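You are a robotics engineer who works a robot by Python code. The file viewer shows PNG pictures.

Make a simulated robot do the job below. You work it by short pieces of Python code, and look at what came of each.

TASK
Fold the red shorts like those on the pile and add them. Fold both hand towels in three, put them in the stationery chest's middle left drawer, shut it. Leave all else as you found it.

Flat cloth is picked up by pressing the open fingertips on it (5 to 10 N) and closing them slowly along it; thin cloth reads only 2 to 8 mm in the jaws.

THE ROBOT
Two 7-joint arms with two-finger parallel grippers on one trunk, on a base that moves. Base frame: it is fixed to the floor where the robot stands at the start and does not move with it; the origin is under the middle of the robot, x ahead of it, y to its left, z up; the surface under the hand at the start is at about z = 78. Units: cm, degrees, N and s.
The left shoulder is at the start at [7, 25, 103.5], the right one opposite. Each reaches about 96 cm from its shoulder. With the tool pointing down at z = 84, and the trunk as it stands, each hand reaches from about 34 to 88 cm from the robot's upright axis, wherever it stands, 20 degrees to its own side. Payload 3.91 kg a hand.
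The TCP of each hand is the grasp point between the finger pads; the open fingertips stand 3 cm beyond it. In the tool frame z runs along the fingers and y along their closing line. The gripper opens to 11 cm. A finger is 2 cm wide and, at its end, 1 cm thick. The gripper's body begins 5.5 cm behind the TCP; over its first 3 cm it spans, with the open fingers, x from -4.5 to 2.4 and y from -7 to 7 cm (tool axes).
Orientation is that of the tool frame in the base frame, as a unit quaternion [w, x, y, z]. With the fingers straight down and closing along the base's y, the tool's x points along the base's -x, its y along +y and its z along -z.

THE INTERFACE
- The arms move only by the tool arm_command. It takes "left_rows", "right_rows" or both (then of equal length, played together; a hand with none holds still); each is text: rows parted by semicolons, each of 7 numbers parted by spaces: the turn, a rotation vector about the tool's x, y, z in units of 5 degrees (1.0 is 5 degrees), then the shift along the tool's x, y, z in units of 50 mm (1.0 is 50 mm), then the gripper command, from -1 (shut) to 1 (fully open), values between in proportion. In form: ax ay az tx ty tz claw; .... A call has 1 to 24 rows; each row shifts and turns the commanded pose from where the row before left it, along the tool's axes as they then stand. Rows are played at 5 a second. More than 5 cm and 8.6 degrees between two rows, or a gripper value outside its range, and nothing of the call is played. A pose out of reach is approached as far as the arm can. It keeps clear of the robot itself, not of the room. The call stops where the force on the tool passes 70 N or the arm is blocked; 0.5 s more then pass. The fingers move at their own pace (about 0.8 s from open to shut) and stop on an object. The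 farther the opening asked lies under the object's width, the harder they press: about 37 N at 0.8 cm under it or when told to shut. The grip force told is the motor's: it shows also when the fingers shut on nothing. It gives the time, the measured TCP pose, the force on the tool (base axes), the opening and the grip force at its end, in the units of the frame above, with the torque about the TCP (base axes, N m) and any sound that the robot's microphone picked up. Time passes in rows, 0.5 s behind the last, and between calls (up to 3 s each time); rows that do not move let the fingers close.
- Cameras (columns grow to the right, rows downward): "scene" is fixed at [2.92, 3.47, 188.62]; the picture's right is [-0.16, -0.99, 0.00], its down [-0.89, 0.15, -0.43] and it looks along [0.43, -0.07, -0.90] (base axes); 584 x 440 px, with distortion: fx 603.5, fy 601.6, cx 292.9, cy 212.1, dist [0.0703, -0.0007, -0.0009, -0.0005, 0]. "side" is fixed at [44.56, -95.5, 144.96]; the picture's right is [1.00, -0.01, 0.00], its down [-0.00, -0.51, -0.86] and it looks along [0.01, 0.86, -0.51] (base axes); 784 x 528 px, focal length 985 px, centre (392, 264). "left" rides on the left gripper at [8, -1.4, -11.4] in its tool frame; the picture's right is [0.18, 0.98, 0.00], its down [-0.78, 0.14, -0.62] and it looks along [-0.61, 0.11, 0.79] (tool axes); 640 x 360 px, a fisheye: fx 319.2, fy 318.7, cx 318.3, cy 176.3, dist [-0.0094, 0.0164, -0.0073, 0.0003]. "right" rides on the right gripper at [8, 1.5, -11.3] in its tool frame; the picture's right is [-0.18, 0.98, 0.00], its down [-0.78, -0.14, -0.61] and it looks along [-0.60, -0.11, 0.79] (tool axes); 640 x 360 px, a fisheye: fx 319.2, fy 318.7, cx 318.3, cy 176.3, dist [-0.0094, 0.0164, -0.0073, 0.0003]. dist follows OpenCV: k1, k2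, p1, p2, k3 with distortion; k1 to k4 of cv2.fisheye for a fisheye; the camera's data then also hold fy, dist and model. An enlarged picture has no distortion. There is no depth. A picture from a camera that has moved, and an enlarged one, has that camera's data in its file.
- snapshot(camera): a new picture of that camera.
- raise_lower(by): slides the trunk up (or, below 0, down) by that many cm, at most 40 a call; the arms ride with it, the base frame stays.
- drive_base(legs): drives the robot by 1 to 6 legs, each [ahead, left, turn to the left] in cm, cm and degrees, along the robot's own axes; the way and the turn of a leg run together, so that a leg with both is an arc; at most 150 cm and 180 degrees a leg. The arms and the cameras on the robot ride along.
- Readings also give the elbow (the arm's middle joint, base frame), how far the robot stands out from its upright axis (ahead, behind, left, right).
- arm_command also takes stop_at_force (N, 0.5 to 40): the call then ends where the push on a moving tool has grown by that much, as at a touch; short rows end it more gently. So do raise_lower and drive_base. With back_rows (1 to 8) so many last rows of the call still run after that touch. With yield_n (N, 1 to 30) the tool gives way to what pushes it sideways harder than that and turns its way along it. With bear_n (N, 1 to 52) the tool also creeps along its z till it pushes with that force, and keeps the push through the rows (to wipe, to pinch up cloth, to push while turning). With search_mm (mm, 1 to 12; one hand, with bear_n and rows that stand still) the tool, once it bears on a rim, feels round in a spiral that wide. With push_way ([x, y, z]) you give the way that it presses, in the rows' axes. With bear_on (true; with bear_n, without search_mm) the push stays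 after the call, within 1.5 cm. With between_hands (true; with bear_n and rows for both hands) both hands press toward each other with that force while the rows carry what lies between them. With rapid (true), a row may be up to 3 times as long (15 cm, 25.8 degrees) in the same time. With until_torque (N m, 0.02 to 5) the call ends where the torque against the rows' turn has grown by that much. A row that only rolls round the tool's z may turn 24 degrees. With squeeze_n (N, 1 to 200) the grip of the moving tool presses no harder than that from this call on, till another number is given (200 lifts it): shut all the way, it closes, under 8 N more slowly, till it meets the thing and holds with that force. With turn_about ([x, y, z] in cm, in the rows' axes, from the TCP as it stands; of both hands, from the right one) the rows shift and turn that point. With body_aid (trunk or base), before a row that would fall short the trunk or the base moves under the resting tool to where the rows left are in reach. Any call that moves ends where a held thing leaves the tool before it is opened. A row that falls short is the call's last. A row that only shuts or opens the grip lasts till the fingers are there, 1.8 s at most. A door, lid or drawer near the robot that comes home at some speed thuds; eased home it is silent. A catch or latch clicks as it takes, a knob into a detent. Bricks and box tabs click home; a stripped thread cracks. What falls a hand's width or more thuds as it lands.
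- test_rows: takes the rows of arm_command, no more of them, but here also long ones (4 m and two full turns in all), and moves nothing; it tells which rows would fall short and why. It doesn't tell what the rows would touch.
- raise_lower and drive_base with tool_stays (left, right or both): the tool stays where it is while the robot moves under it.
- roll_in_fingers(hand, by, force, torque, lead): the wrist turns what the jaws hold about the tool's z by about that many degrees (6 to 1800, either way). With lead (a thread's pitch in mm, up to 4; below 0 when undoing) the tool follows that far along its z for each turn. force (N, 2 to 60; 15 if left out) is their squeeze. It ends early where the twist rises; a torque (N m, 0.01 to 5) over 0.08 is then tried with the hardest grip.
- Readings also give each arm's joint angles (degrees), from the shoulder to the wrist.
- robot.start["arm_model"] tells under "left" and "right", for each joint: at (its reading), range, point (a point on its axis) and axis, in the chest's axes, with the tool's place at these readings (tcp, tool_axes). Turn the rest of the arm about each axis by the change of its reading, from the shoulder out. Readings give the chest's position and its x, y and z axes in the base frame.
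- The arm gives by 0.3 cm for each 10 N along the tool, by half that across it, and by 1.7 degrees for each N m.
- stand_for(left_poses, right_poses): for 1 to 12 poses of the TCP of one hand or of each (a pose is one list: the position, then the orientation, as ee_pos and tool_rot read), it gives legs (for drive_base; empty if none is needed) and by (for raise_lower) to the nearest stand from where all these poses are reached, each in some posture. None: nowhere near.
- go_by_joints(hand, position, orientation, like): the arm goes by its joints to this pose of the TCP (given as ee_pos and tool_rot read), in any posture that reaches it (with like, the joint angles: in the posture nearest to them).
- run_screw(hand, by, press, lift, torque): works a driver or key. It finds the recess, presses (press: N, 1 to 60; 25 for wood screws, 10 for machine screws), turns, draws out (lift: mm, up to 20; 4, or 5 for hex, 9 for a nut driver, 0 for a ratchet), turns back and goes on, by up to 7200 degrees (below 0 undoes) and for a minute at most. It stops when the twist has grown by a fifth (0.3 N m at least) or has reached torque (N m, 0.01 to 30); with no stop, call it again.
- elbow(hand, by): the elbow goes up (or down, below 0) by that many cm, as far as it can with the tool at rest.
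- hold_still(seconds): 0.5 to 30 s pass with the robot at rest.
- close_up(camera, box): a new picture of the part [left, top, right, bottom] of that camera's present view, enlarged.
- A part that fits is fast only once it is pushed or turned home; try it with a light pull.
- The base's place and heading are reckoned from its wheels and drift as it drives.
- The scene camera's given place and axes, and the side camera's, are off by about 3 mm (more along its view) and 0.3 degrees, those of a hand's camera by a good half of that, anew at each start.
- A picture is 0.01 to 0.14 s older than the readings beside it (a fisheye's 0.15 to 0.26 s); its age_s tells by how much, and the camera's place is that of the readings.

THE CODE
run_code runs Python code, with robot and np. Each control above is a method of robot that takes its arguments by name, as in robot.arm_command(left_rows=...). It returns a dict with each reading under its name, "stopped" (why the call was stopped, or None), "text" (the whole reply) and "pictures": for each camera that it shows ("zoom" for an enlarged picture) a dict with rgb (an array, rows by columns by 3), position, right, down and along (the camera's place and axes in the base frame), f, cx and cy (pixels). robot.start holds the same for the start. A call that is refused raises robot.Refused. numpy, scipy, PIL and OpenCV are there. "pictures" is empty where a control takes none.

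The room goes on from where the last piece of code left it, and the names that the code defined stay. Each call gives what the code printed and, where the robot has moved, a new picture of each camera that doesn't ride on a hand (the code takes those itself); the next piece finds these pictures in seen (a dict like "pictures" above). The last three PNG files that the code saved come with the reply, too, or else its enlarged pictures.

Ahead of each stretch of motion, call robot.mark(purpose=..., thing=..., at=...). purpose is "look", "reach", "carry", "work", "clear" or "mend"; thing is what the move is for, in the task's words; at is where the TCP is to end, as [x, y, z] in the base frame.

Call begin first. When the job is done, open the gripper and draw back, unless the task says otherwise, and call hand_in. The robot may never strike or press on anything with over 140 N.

Request:
begin()

```text
The code runs in /workdir/runs/start0.
time_s: 0.0
left_ee_pos: [52.45, 20.49, 91.97]
left_tool_rot: [-0.003, 0.003, 1.0, -0.001]
left_ft_force: [0.0, 0.0, 0.0]
left_torque: [0.0, 0.0, 0.0]
left_gripper_width: 11.0
left_gripper_force: 0.0
left_joint angles: [94.9, 47.6, -84.1, 112.7, 97.0, -97.5, 65.4]
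left_elbow: [35.29, 53.19, 106.09]
right_ee_pos: [49.32, -29.8, 92.56]
right_tool_rot: [-0.003, -0.001, 1.0, -0.002]
right_ft_force: [0.0, 0.0, 0.0]
right_torque: [0.0, 0.0, 0.0]
right_gripper_width: 11.0
right_gripper_force: 0.2
right_joint angles: [99.8, 61.9, -88.4, 118.1, -81.0, 97.1, -123.3]
right_elbow: [27.3, -59.29, 107.09]
trunk travel left (down, up): [-47.0, 47.0]
robot x, y, heading: [0.49, 0.49, -0.0]
stands out: [58.0, 29.0, 60.0, 67.0]
chest position: [0.36, -0.02, 103.47]
chest axes: [[1.0, 0.0, -0.0036], [0.0, 1.0, 0.0003], [0.0036, -0.0003, 1.0]]
at 0 s; pictures: scene, side
```

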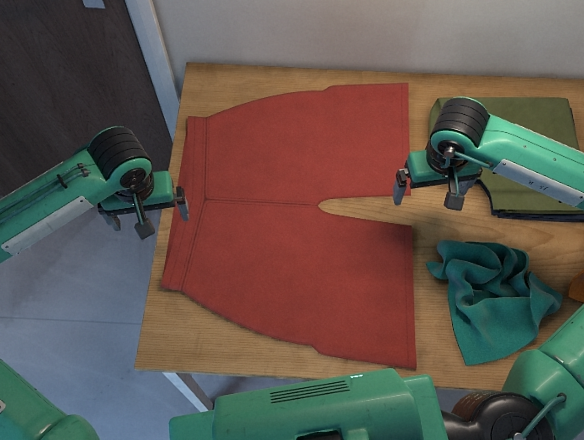

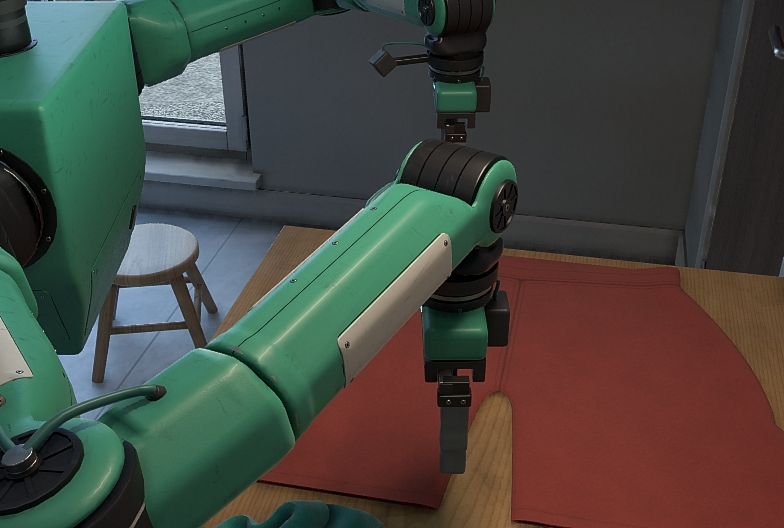

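```python
from PIL import Image
import cv2, json
print(robot.start.keys())
for k,v in robot.start['pictures'].items():
    print(k,{a:(b if a!='rgb' else b.shape) for a,b in v.items()})
print(robot.start['arm_model'])
def save(p,name,s=1):
    im=Image.fromarray(np.asarray(p['rgb']).astype(np.uint8))
    if s!=1: im=im.resize((int(im.width*s),int(im.height*s)),Image.LANCZOS)
    im.save(name)
L=robot.snapshot(camera='left');R=robot.snapshot(camera='right')
print(L['text'])
for k,v in L['pictures'].items():
    print(k,{a:(b if a!='rgb' else b.shape) for a,b in v.items()})
save(L['pictures']['left'],'l.png',1.6);save(R['pictures']['right'],'r.png',1.6)
save(robot.start['pictures']['scene'],'s.png',2)
```

```text
dict_keys(['stopped', 'text', 'time_s', 'left_ee_pos', 'left_tool_rot', 'left_ft_force', 'left_torque', 'left_gripper_width', 'left_gripper_force', 'left_joint angles', 'left_elbow', 'right_ee_pos', 'right_tool_rot', 'right_ft_force', 'right_torque', 'right_gripper_width', 'right_gripper_force', 'right_joint angles', 'right_elbow', 'trunk travel left (down, up)', 'robot x, y, heading', 'stands out', 'chest position', 'chest axes', 'pictures', 'arm_model'])
scene {'position': array([  2.92,   3.47, 188.62]), 'right': array([-0.1627, -0.9867,  0.    ]), 'down': array([-0.8884,  0.1465, -0.435 ]), 'along': array([ 0.4292, -0.0708, -0.9004]), 'f': 603.5, 'cx': 292.9, 'cy': 212.1, 'fy': 601.6, 'dist': array([ 0.0703, -0.0007, -0.0009, -0.0005,  0.    ]), 'model': 'radial', 'age_s': 0.067, 'rgb': (440, 584, 3)}
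right {'position': array([ 41.43, -28.32, 103.97]), 'right': array([ 0.1774,  0.9842, -0.0039]), 'down': array([ 0.7798, -0.1381,  0.6106]), 'along': array([ 0.6003, -0.1113, -0.7919]), 'f': 319.2, 'cx': 318.3, 'cy': 176.3, 'fy': 318.7, 'dist': array([-0.0094,  0.0164, -0.0073,  0.0003]), 'model': 'fisheye', 'age_s': 0.184, 'rgb': (360, 640, 3)}
left {'position': array([ 44.49,  19.14, 103.34]), 'right': array([-1.703e-01,  9.854e-01, -2.000e-04]), 'down': array([0.7804, 0.135 , 0.6106]), 'along': array([ 0.6017,  0.1039, -0.792 ]), 'f': 319.2, 'cx': 318.3, 'cy': 176.3, 'fy': 318.7, 'dist': array([-0.0094,  0.0164, -0.0073,  0.0003]), 'model': 'fisheye', 'age_s': 0.183, 'rgb': (360, 640, 3)}
side {'position': array([ 44.56, -95.5 , 144.96]), 'right': array([ 1.    , -0.0083,  0.    ]), 'down': array([-0.0043, -0.5126, -0.8586]), 'along': array([ 0.0071,  0.8586, -0.5126]), 'f': 985.3, 'cx': 392.0, 'cy': 264.0, 'age_s': 0.115, 'rgb': (528, 784, 3)}
{'left': {'at': [94.9, 47.57, -84.08, 112.75, 97.02, -97.46, 65.41], 'range': [[-66.0, 170.0], [-23.0, 147.0], [-147.0, 147.0], [2.0, 144.0], [-164.0, 164.0], [-115.0, 115.0], [-172.0, 172.0]], 'point': [[6.63, 17.47, 0.05], [6.63, 25.03, 0.05], [14.69, 33.89, 0.77], [34.95, 53.22, 2.78], [41.56, 43.35, 4.58], [51.77, 20.6, 7.91], [51.77, 20.59, 2.41]], 'axis': [[0.0, -1.0, 0.0003], [-0.089, 0.0003, 0.996], [-0.672, -0.7381, -0.0598], [0.1644, -0.0699, -0.9839], [-0.4061, 0.9042, -0.1321], [-0.9123, -0.4095, 0.001], [0.0, 0.0024, 1.0]], 'slides': [False, False, False, False, False, False, False], 'tcp': [51.78, 20.56, -11.09], 'tool_axes': [[-1.0, 0.0073, 0.0], [0.0073, 1.0, -0.0024], [0.0, -0.0024, -1.0]]}, 'right': {'at': [99.83, 61.86, -88.45, 118.06, -80.96, 97.09, -123.28], 'range': [[-66.0, 170.0], [-23.0, 147.0], [-147.0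, 147.0], [2.0, 144.0], [-164.0, 164.0], [-115.0, 115.0], [-172.0, 172.0]], 'point': [[6.63, -17.41, 0.06], [6.63, -24.97, 0.07], [12.2, -35.55, 1.05], [26.93, -59.29, 3.72], [34.99, -50.57, 5.46], [48.66, -29.66, 8.48], [48.66, -29.68, 2.98]], 'axis': [[0.0, -1.0, 0.0003], [0.1742, -0.0003, -0.9847], [0.4644, -0.8818, 0.0825], [-0.1977, -0.0124, 0.9802], [0.5433, 0.8309, 0.1201], [-0.8368, 0.5474, -0.0016], [-0.0005, -0.0036, -1.0]], 'slides': [False, False, False, False, False, False, False], 'tcp': [48.65, -29.73, -10.52], 'tool_axes': [[-1.0, -0.0015, 0.0005], [-0.0015, 1.0, -0.0036], [-0.0005, -0.0036, -1.0]]}}
taken
left {'position': array([ 44.49,  19.14, 103.34]), 'right': array([-1.703e-01,  9.854e-01, -2.000e-04]), 'down': array([0.7804, 0.135 , 0.6106]), 'along': array([ 0.6017,  0.1039, -0.792 ]), 'f': 319.2, 'cx': 318.3, 'cy': 176.3, 'fy': 318.7, 'dist': array([-0.0094,  0.0164, -0.0073,  0.0003]), 'model': 'fisheye', 'age_s': 0.183, 'rgb': (360, 640, 3)}
at 0 s; pictures: l.png, r.png, s.png
```

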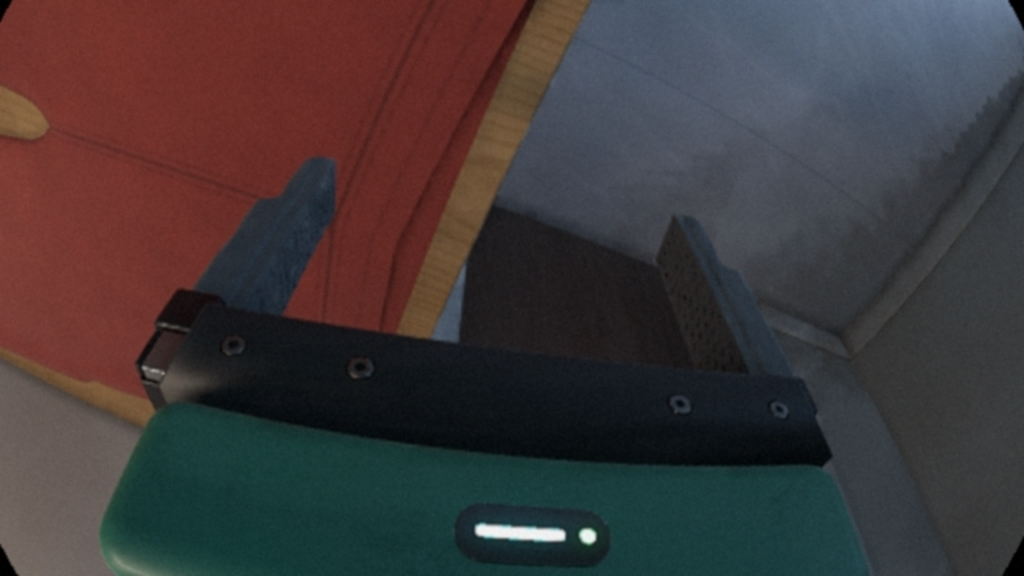

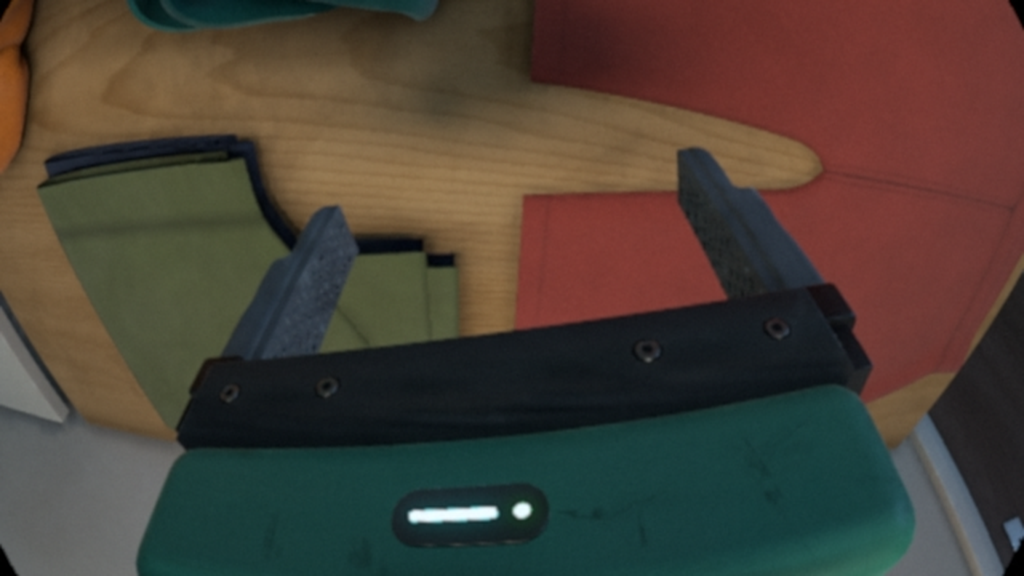

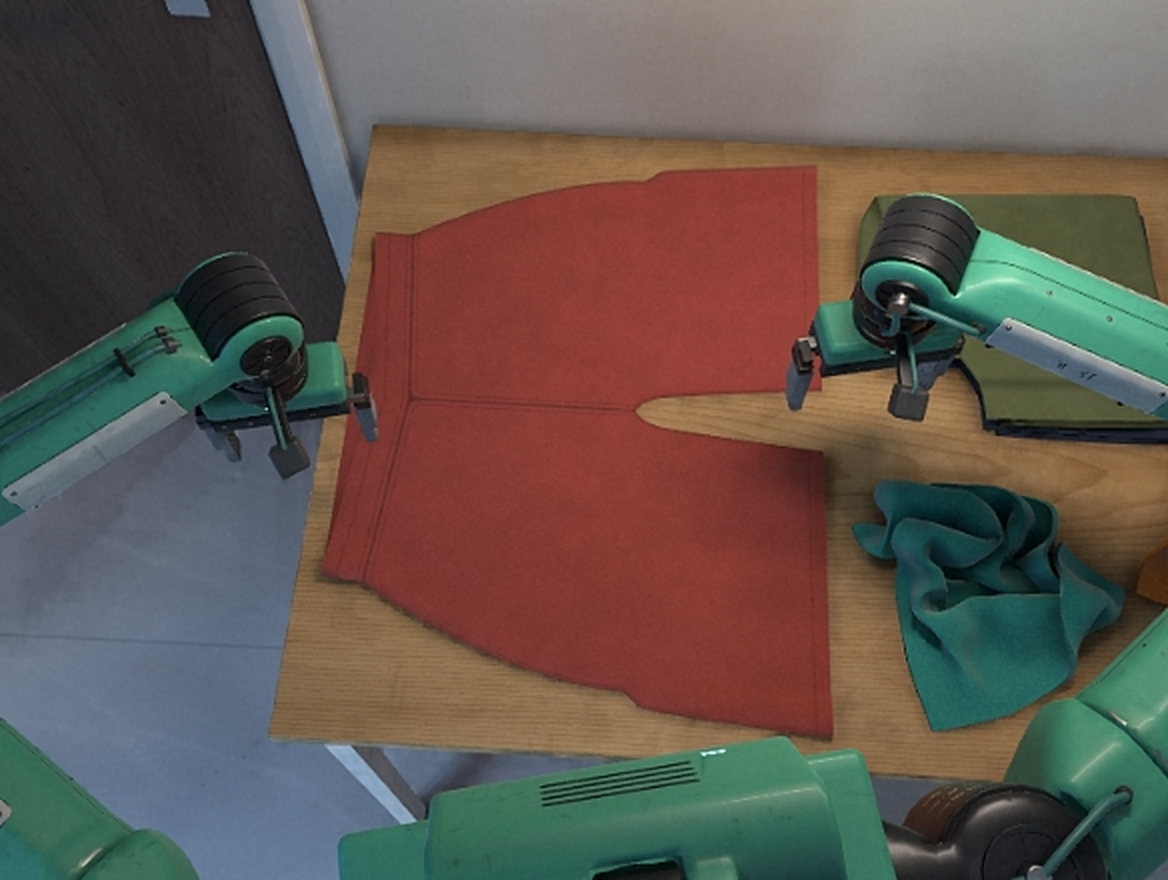

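```python
from scipy.spatial.transform import Rotation as Rot
def proj(p,P):
    P=np.asarray(P,float); d=P-np.asarray(p['position'])
    x=d@np.asarray(p['right']); y=d@np.asarray(p['down']); z=d@np.asarray(p['along'])
    fx=p['f']; fy=p.get('fy',fx) or fx
    m=p.get('model'); k=p.get('dist')
    if m=='fisheye':
        r=np.hypot(x,y)+1e-9; th=np.arctan2(r,z)
        td=th*(1+k[0]*th**2+k[1]*th**4+k[2]*th**6+k[3]*th**8)
        u=fx*td*x/r+p['cx']; v=fy*td*y/r+p['cy']
        bad=th>1.35
    else:
        zz=np.where(z>1e-3,z,1e-3); a=x/zz;b=y/zz
        if k is not None and m=='radial':
            r2=a*a+b*b; c=1+k[0]*r2+k[1]*r2**2+k[4]*r2**3
            a,b=a*c+2*k[2]*a*b+k[3]*(r2+2*a*a), b*c+k[2]*(r2+2*b*b)+2*k[3]*a*b
            bad=(z<=1e-3)|(r2>2)
        else: bad=z<=1e-3
        u=fx*a+p['cx']; v=fy*b+p['cy']
    u=np.where(bad,-1e4,u); v=np.where(bad,-1e4,v)
    return np.stack([u,v],-1)
def ray(p,u,v):
    fx=p['f']; fy=p.get('fy',fx) or fx
    m=p.get('model'); k=p.get('dist')
    a=(u-p['cx'])/fx; b=(v-p['cy'])/fy
    if m=='fisheye':
        td=np.hypot(a,b)+1e-12; th=td
        for _ in range(20): th=td/(1+k[0]*th**2+k[1]*th**4+k[2]*th**6+k[3]*th**8)
        c=np.array([np.sin(th)*a/td,np.sin(th)*b/td,np.cos(th)])
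    else:
        if m=='radial':
            K=np.array([[fx,0,p['cx']],[0,fy,p['cy']],[0,0,1]])
            a,b=cv2.undistortPoints(np.array([[[u,v]]],float),K,np.array(k))[0,0]
        c=np.array([a,b,1.])
    d=c[0]*np.asarray(p['right'])+c[1]*np.asarray(p['down'])+c[2]*np.asarray(p['along'])
    return d/np.linalg.norm(d)
def bp(p,u,v,z=78):
    d=ray(p,u,v); o=np.asarray(p['position']); return o+d*(z-o[2])/d[2]
def tri(obs):
    A=np.zeros((3,3));b=np.zeros(3)
    for p,u,v in obs:
        d=ray(p,u,v);M=np.eye(3)-np.outer(d,d);A+=M;b+=M@np.asarray(p['position'])
    X=np.linalg.solve(A,b)
    return X,[float(np.linalg.norm(np.cross(X-p['position'],ray(p,u,v)))) for p,u,v in obs]
def top(p,name,x0=10,x1=95,y0=-70,y1=30,z=78,s=10,grid=5,gain=1):
    xs=x1-np.arange(int((x1-x0)*s))/s; ys=y1-np.arange(int((y1-y0)*s))/s
    X,Y=np.meshgrid(xs,ys,indexing='ij')
    uv=proj(p,np.stack([X,Y,np.full_like(X,z)],-1)).astype(np.float32)
    im=cv2.remap(np.asarray(p['rgb']).astype(np.uint8),uv[...,0],uv[...,1],cv2.INTER_CUBIC)
    im=np.clip(im.astype(float)*gain,0,255).astype(np.uint8)
    raw=im.copy()
    if grid:
        ov=im.copy()
        for x in np.arange(np.ceil(x0/grid)*grid,x1+.01,grid):
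            r=int(round((x1-x)*s)); cv2.line(ov,(0,r),(im.shape[1],r),(255,255,255),1)
        for y in np.arange(np.ceil(y0/grid)*grid,y1+.01,grid):
            c=int(round((y1-y)*s)); cv2.line(ov,(c,0),(c,im.shape[0]),(255,255,255),1)
        im=cv2.addWeighted(ov,.22,im,.78,0)
        for x in np.arange(np.ceil(x0/grid)*grid,x1+.01,grid):
            r=int(round((x1-x)*s)); cv2.putText(im,'%g'%x,(2,r+4),0,.42,(255,255,0),1,cv2.LINE_AA)
        for y in np.arange(np.ceil(y0/grid)*grid,y1+.01,grid):
            c=int(round((y1-y)*s)); cv2.putText(im,'%g'%y,(c-12,12),0,.42,(255,255,0),1,cv2.LINE_AA)
    if name: Image.fromarray(im).save(name)
    return raw
P0=robot.start['pictures']
top(P0['scene'],'t1.png')
top(P0['right'],'t2.png',x0=20,x1=85,y0=-85,y1=15)
z=robot.close_up(camera='scene',box=[400,70,584,250])
save(z['pictures']['zoom'],'z.png')
```

```text
at 0 s; pictures: t1.png, t2.png, z.png
```

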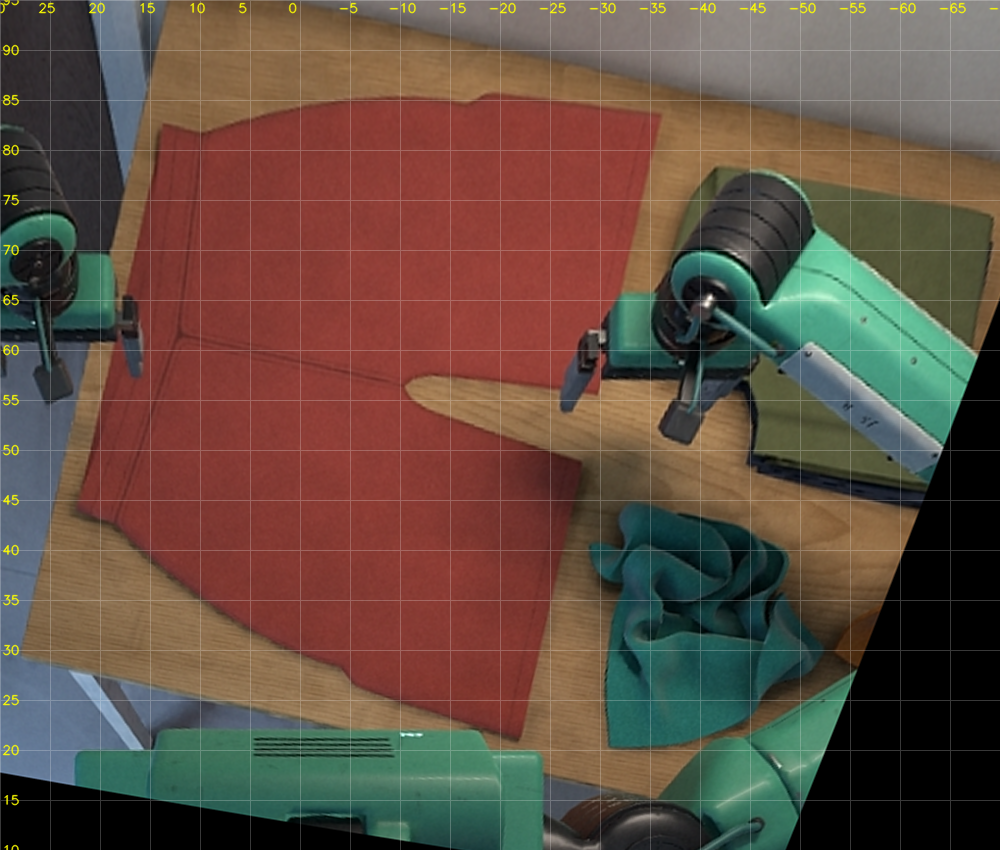

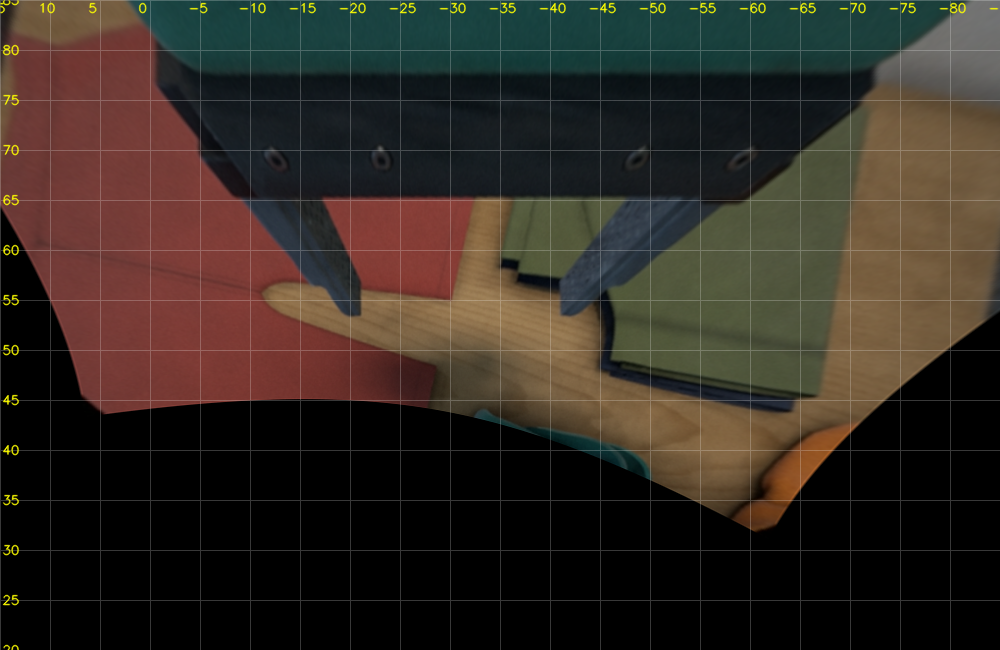

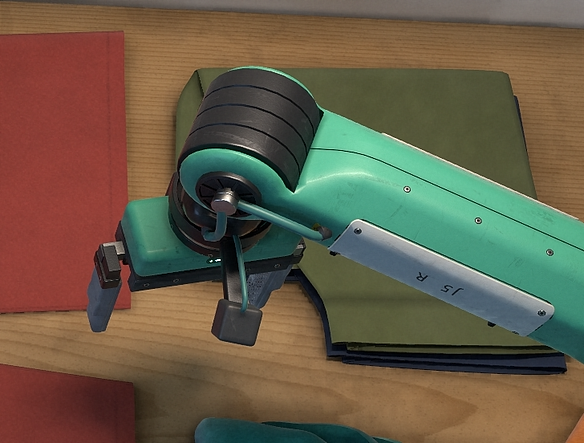

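```python
def zoom(cam,box,name=None,s=1,gain=1):
    z=robot.close_up(camera=cam,box=[int(b) for b in box])['pictures']['zoom']
    if name:
        q=dict(z); q['rgb']=np.clip(np.asarray(z['rgb']).astype(float)*gain,0,255); save(q,name,s)
    return z
z1=zoom('right',[10,60,170,200],'a.png',1.6,1.5)
z2=zoom('right',[150,110,310,230],'b.png',1.6,1.5)
z3=zoom('right',[0,120,160,300],'c.png',1.6,1.5)
print({a:(b if a!='rgb' else b.shape) for a,b in z1.items()})
```

```text
{'position': array([ 41.43, -28.32, 103.97]), 'right': array([ 0.1774,  0.9842, -0.0039]), 'down': array([ 0.7798, -0.1381,  0.6106]), 'along': array([ 0.6003, -0.1113, -0.7919]), 'f': 602.1, 'cx': 942.8, 'cy': 464.3, 'age_s': 0.184, 'rgb': (640, 640, 3)}
at 0 s; pictures: a.png, b.png, c.png
```

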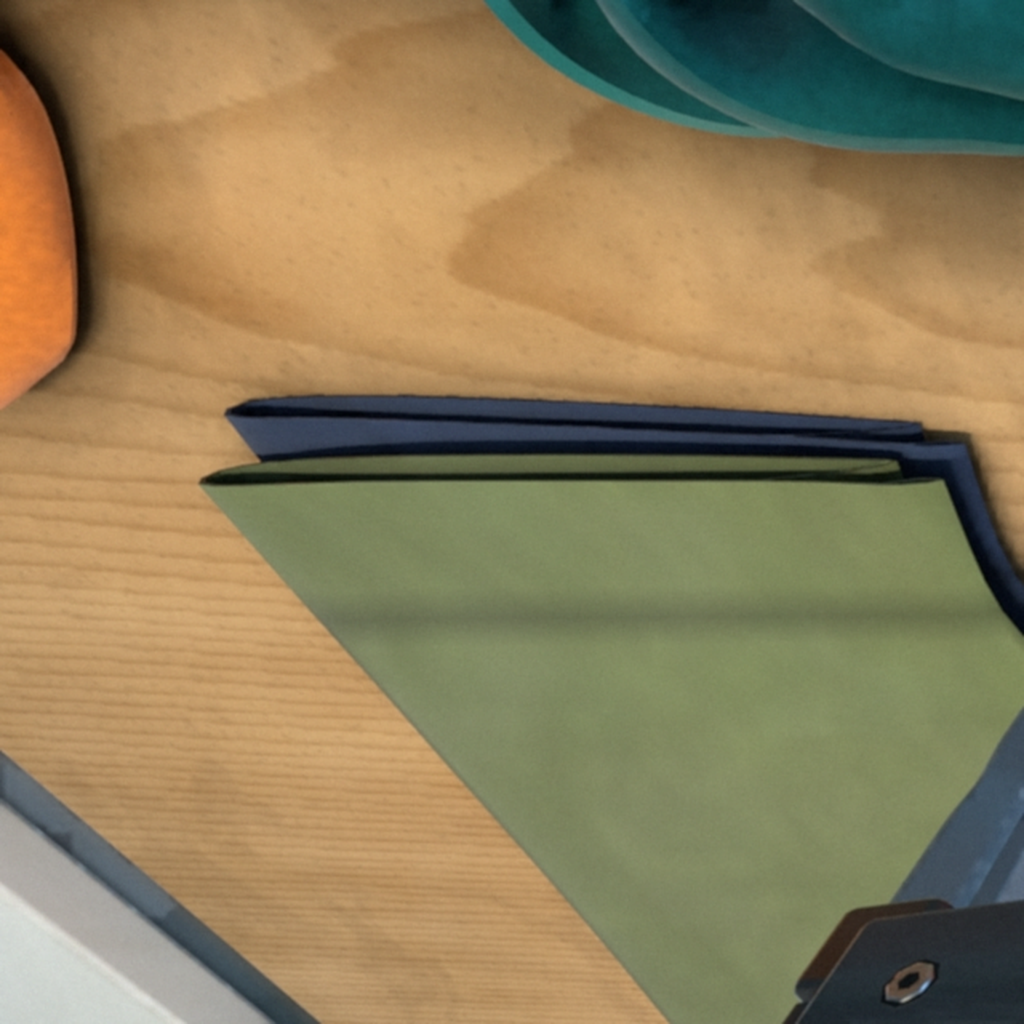

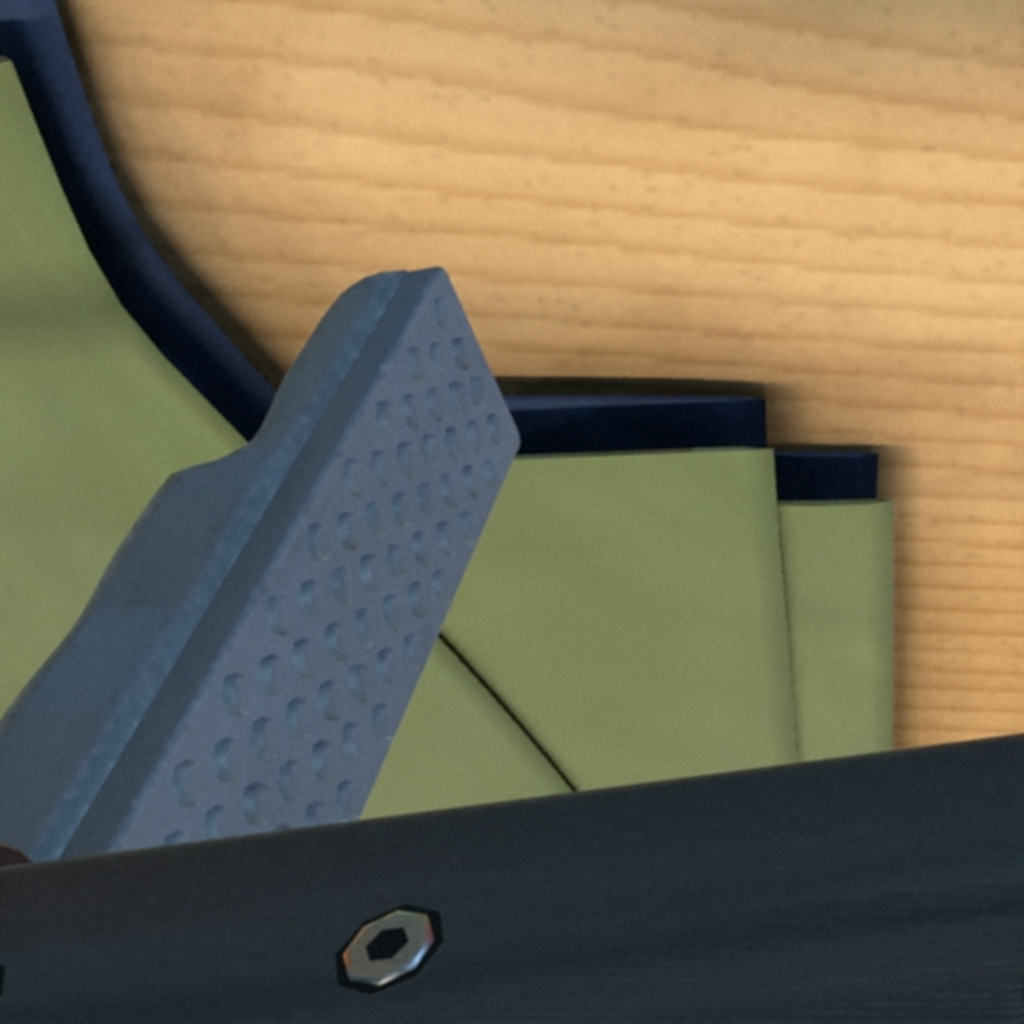

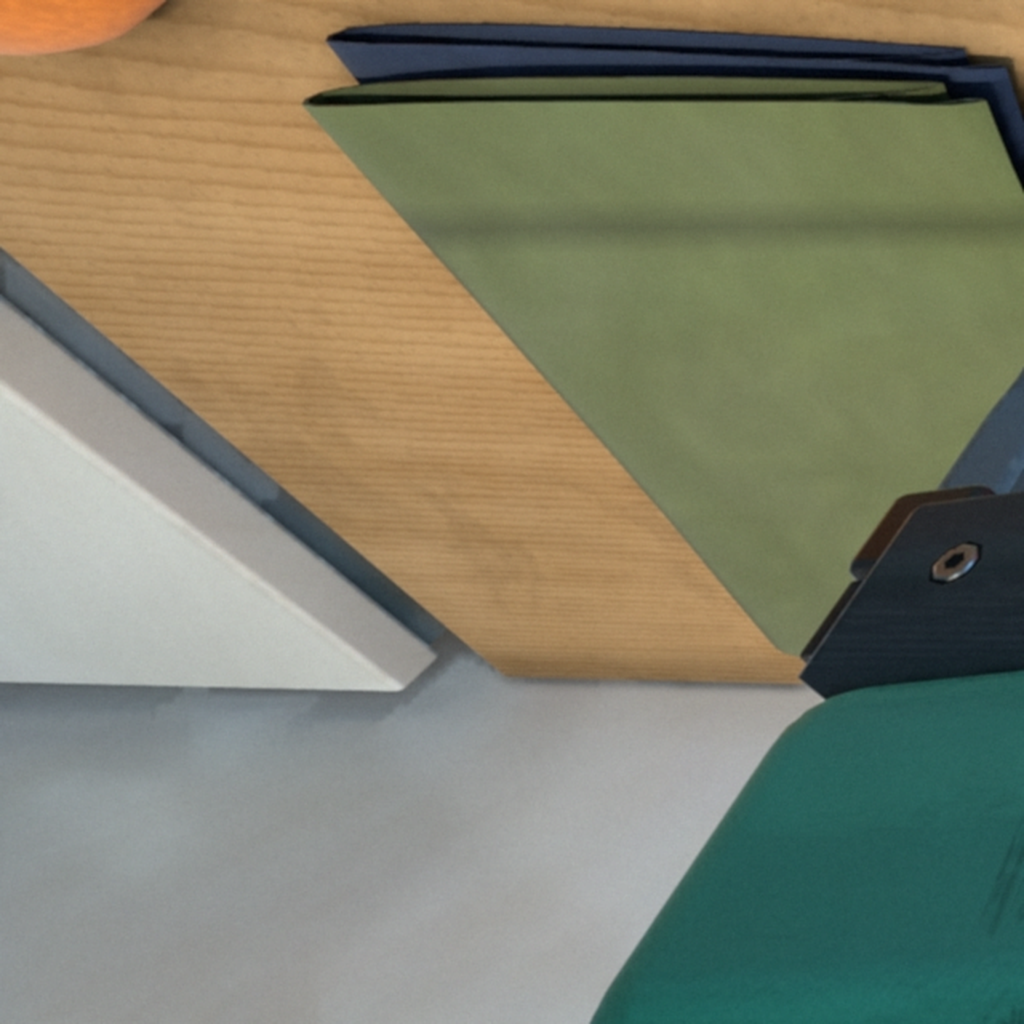

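```python
z1=zoom('scene',[420,85,490,155],'a.png',1.8,1.5)
z2=zoom('scene',[514,85,584,155],'b.png',1.8,1.5)
z3=zoom('scene',[464,160,584,230],'c.png',1.8,1.5)
```

```text
at 0 s; pictures: a.png, b.png, c.png
```

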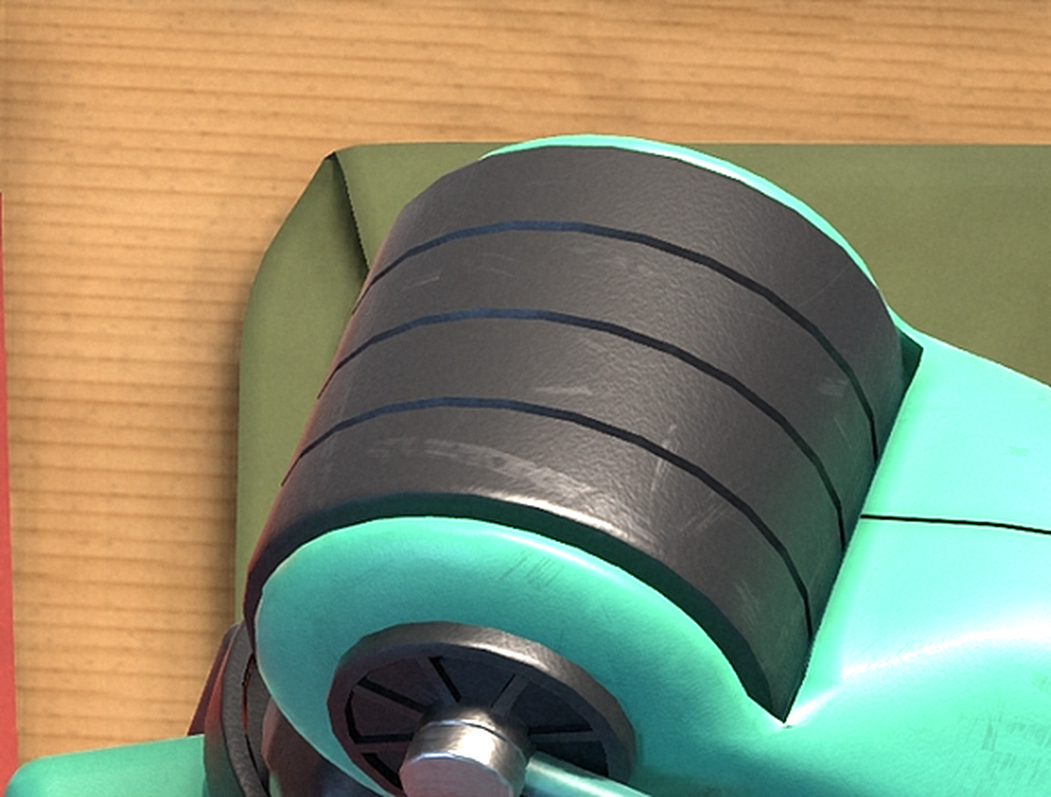

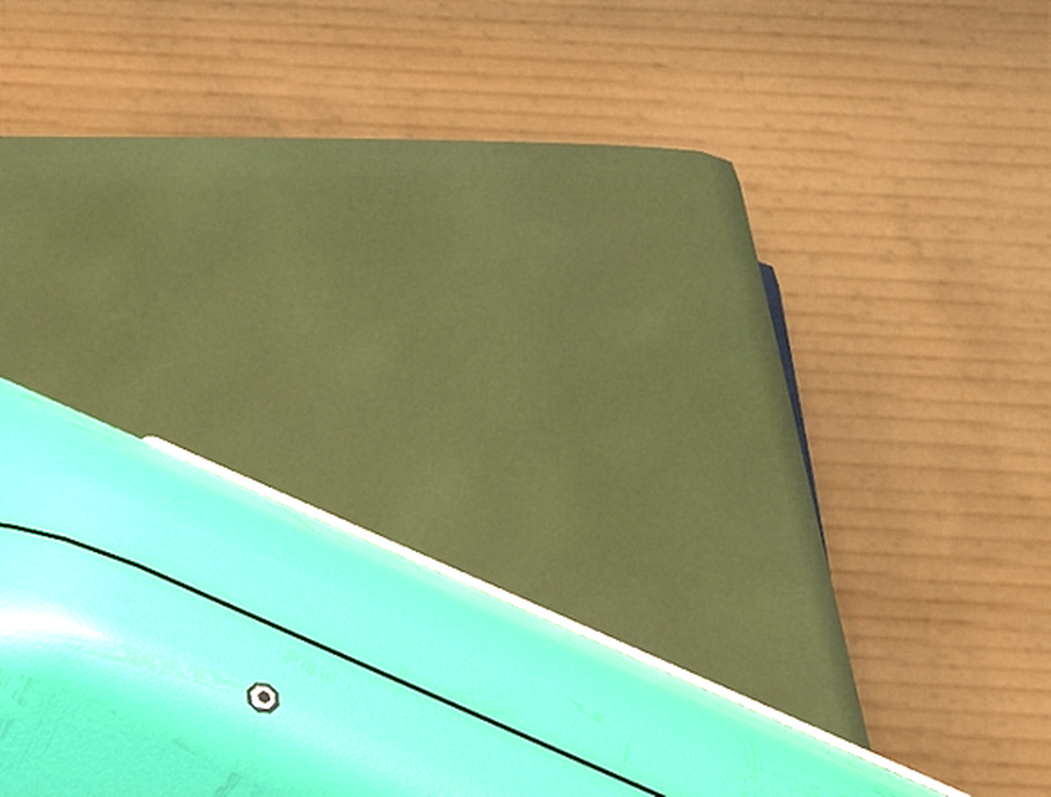

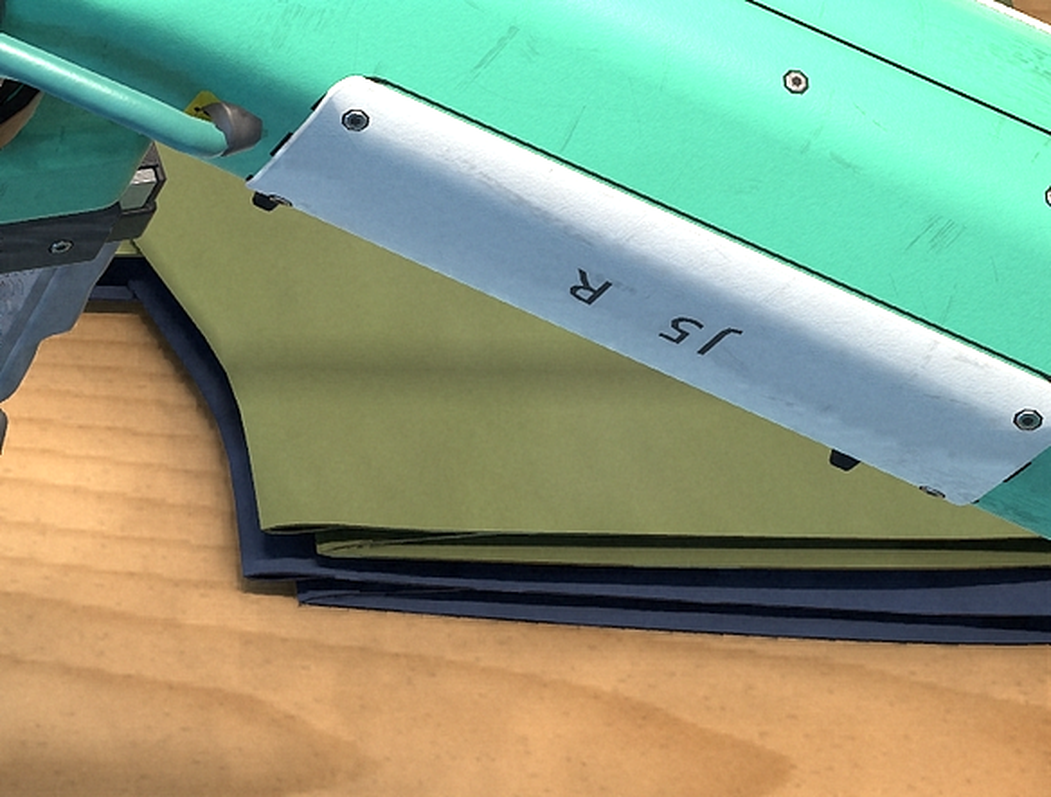

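```python
S=P0['scene']
a=bp(S,187,62.5);b=bp(S,584,78.5);c=bp(S,135.5,369);d=bp(S,500,390)
print(a,b,c,d)
print(np.degrees(np.arctan2((b-a)[0],-(b-a)[1])),np.degrees(np.arctan2((d-c)[0],-(d-c)[1])),np.degrees(np.arctan2((a-c)[1],(a-c)[0])))
TH=np.radians(-12.0)
def W(u,v,z=78):
    return np.array([u*np.cos(TH)-v*np.sin(TH),u*np.sin(TH)+v*np.cos(TH),z])
def T(P):
    P=np.asarray(P);return np.array([P[0]*np.cos(TH)+P[1]*np.sin(TH),-P[0]*np.sin(TH)+P[1]*np.cos(TH),P[2]])
def ttop(ps,name,u0=15,u1=100,v0=-60,v1=40,z=78,s=10,grid=5,gain=1):
    if isinstance(ps,dict): ps=[ps]
    us=u1-np.arange(int((u1-u0)*s))/s; vs=v1-np.arange(int((v1-v0)*s))/s
    U,V=np.meshgrid(us,vs,indexing='ij')
    X=U*np.cos(TH)-V*np.sin(TH);Y=U*np.sin(TH)+V*np.cos(TH)
    im=np.zeros(U.shape+(3,),np.uint8)
    for p in ps:
        uv=proj(p,np.stack([X,Y,np.full_like(X,z)],-1)).astype(np.float32)
        src=np.asarray(p['rgb']).astype(np.uint8)
        m=(uv[...,0]>1)&(uv[...,1]>1)&(uv[...,0]<src.shape[1]-2)&(uv[...,1]<src.shape[0]-2)
        t=cv2.remap(src,uv[...,0],uv[...,1],cv2.INTER_CUBIC); im[m]=t[m]
    im=np.clip(im.astype(float)*gain,0,255).astype(np.uint8); raw=im.copy()
    if grid:
        ov=im.copy()
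        for x in np.arange(np.ceil(u0/grid)*grid,u1+.01,grid):
            r=int(round((u1-x)*s)); cv2.line(ov,(0,r),(im.shape[1],r),(255,255,255),1)
        for y in np.arange(np.ceil(v0/grid)*grid,v1+.01,grid):
            c=int(round((v1-y)*s)); cv2.line(ov,(c,0),(c,im.shape[0]),(255,255,255),1)
        im=cv2.addWeighted(ov,.22,im,.78,0)
        for x in np.arange(np.ceil(u0/grid)*grid,u1+.01,grid):
            r=int(round((u1-x)*s)); cv2.putText(im,'%g'%x,(2,r+4),0,.42,(255,255,0),1,cv2.LINE_AA)
        for y in np.arange(np.ceil(v0/grid)*grid,v1+.01,grid):
            c=int(round((v1-y)*s)); cv2.putText(im,'%g'%y,(c-12,12),0,.42,(255,255,0),1,cv2.LINE_AA)
    if name: Image.fromarray(im).save(name)
    return raw
tiles=[S]+[zoom('scene',[x,y,x+240,y+180]) for x in (120,344) for y in (50,220)]
ttop(tiles,'a.png',u0=18,u1=98,v0=-25,v1=38,s=14,gain=1.2)
ttop(tiles,'b.png',u0=18,u1=98,v0=-62,v1=-12,s=14,gain=1.2)
# triangulate with the side camera
SD=P0['side']
print(tri([(S,319,206),(SD,498,391)]))
print(tri([(S,188,116.5),(SD,679,267)]))
print(tri([(S,135.5,369),(SD,285,225.5)]))
print(tri([(S,412,226),(SD,441,508)]))
```

```text
[97.33493353 12.52656396 78.        ] [ 77.82455565 -74.77634273  78.        ] [29.29953516 27.71740544 78.        ] [ 15.26114619 -35.53851243  78.        ]
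-12.597416112285652 -12.512854216326962 -12.586466865510944
(array([ 56.50734584, -10.67768247,  77.99750426]), [0.32451911205655587, 0.3245191120565547])
(array([82.33553883, 13.65383749, 78.88772162]), [0.42566076570097705, 0.42566076570096345])
(array([29.88413006, 27.97491473, 77.51042539]), [0.4717458432640061, 0.4717458432640028])
(array([ 49.2275934 , -28.25150958,  77.98476341]), [0.5113282139436118, 0.5113282139436129])
at 0 s; pictures: a.png, b.png
```

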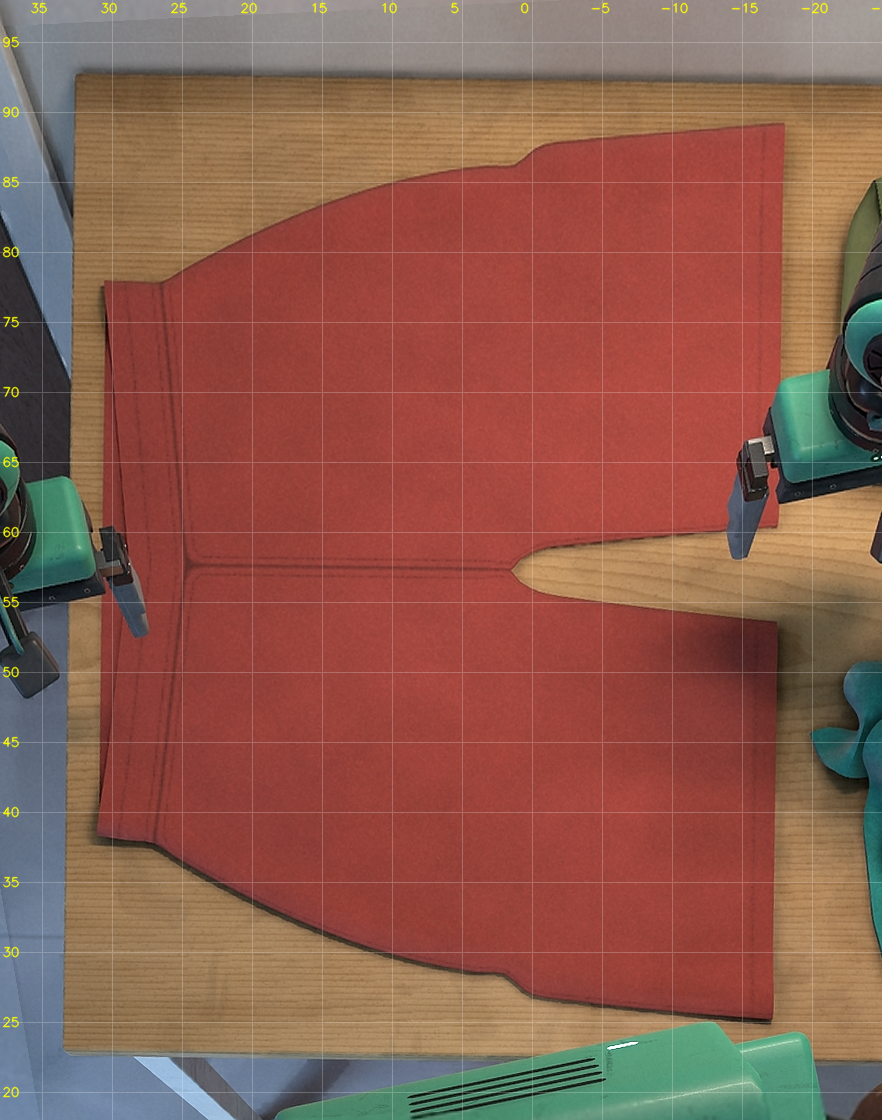

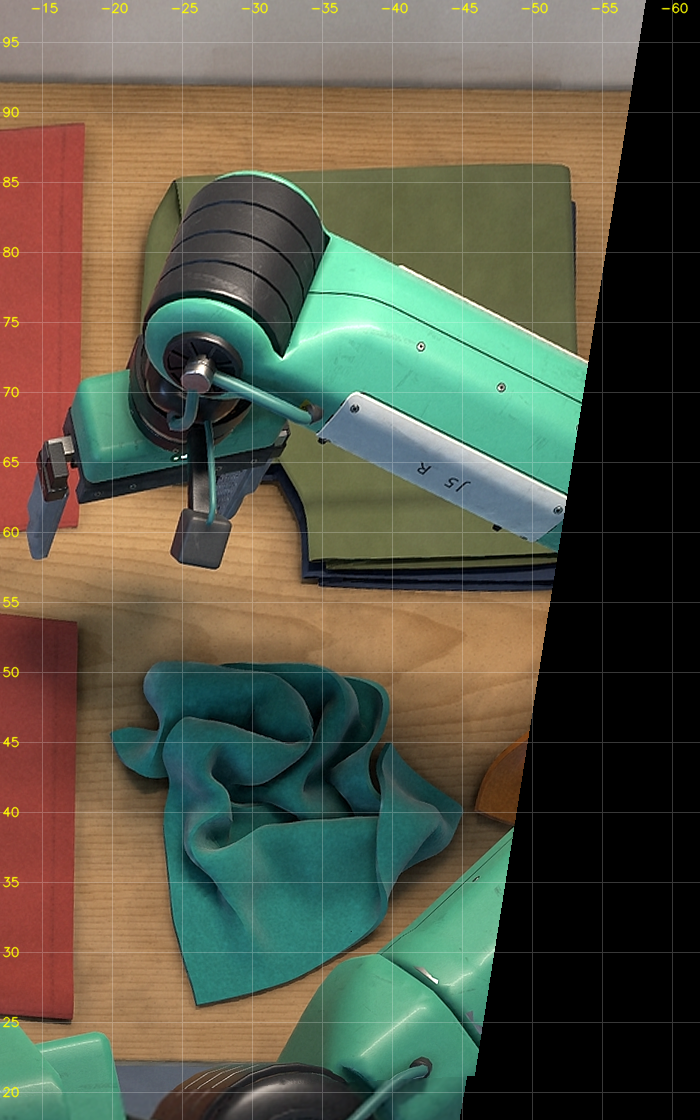

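```python
TH=np.radians(-12.57); THD=-12.57
R0=Rot.from_matrix(np.diag([-1.,1,-1]))
def ori(yaw=0,tilt=0,tdir=0):
    # yaw, tdir in the table frame; the fingers lean by tilt toward direction tdir
    a=np.radians(tdir)+TH
    ax=np.array([np.sin(a),-np.cos(a),0.])
    return Rot.from_rotvec(ax*np.radians(tilt))*Rot.from_euler('z',yaw+THD,degrees=True)*R0
def q2R(q): return Rot.from_quat([q[1],q[2],q[3],q[0]])
def R2q(R):
    q=R.as_quat(); return [float(q[3]),float(q[0]),float(q[1]),float(q[2])]
def tcp(u,v,z,R):
    # TCP for fingertips at table-frame (u,v,z)
    return W(u,v,z)-3*R.as_matrix()[:,2]
def pose(u,v,z,R): return [float(a) for a in tcp(u,v,z,R)]+R2q(R)
ST=dict(robot.start); GR={'left':11.0,'right':11.0}
def upd(r):
    for k,v in r.items():
        if k not in('pictures',): ST[k]=v
    return r
def cur(h): return np.array(ST[h+'_ee_pos'],float),q2R(ST[h+'_tool_rot'])
def tip(h):
    p,R=cur(h); return T(p+3*R.as_matrix()[:,2])
def g2c(w): return float(np.clip(w/5.5-1,-1,1))
def mkrows(h,seq,start=None):
    p,R=start or cur(h); out=[]
    for (q,Q,w) in seq:
        t=R.inv().apply(q-p)/5; a=np.degrees((R.inv()*Q).as_rotvec())/5
        out.append(' '.join('%.4f'%x for x in list(a)+list(t)+[g2c(w)]))
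        p,R=q,Q
    return '; '.join(out)
def rep(r=None):
    if r is not None and r.get('stopped'): print('STOPPED:',r['stopped'])
    for h in('left','right'):
        p,R=cur(h);M=R.as_matrix()
        print(h,'tip',np.round(tip(h),2),'z',np.round(T(M[:,2]),2),'x',np.round(T(M[:,0]),2),'w',ST[h+'_gripper_width'],'gf',ST[h+'_gripper_force'],'F',ST[h+'_ft_force'],'j',np.round(ST[h+'_joint angles']).astype(int).tolist())
    b=ST['robot x, y, heading'];print('base uv',np.round(T([b[0],b[1],0])[:2],2),'hd',round(b[2]-THD,2),'chest z',ST['chest position'][2],'t',ST['time_s'])
Rg=ori(-90)
for name,lp,rp in [('grasp',[pose(41.5,28.5,78,Rg)],[pose(28.5,-14.5,78,Rg)]),
   ('both',[pose(41.5,28.5,78,Rg),pose(75,28.5,80,ori(-90,15,0))],[pose(28.5,-14.5,78,Rg),pose(87,-14.5,80,ori(-90,20,0))])]:
    r=robot.stand_for(left_poses=lp,right_poses=rp); print(name,r['text'] if r else r)
rep()
zoom('scene',[150,0,270,120],'a.png',1.6,1.3)
zoom('side',[600,130,784,300],'b.png',1.3,1.6)
```

```text
grasp legs: []
by: 20.0
both legs: [[15.0, -7.5, 0.0]]
by: 30.0
left tip [46.72 31.4  88.97] z [-0.01 -0.   -1.  ] x [-0.98 -0.21  0.01] w 11.0 gf 0.0 F [0.0, 0.0, 0.0] j [95, 48, -84, 113, 97, -98, 65]
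right tip [ 54.61 -18.37  89.56] z [-0.   -0.01 -1.  ] x [-0.98 -0.22  0.01] w 11.0 gf 0.2 F [0.0, 0.0, 0.0] j [100, 62, -88, 118, -81, 97, -123]
base uv [0.37 0.58] hd 12.57 chest z 103.47 t 0.0
at 0 s; pictures: scene, side, a.png, b.png
```

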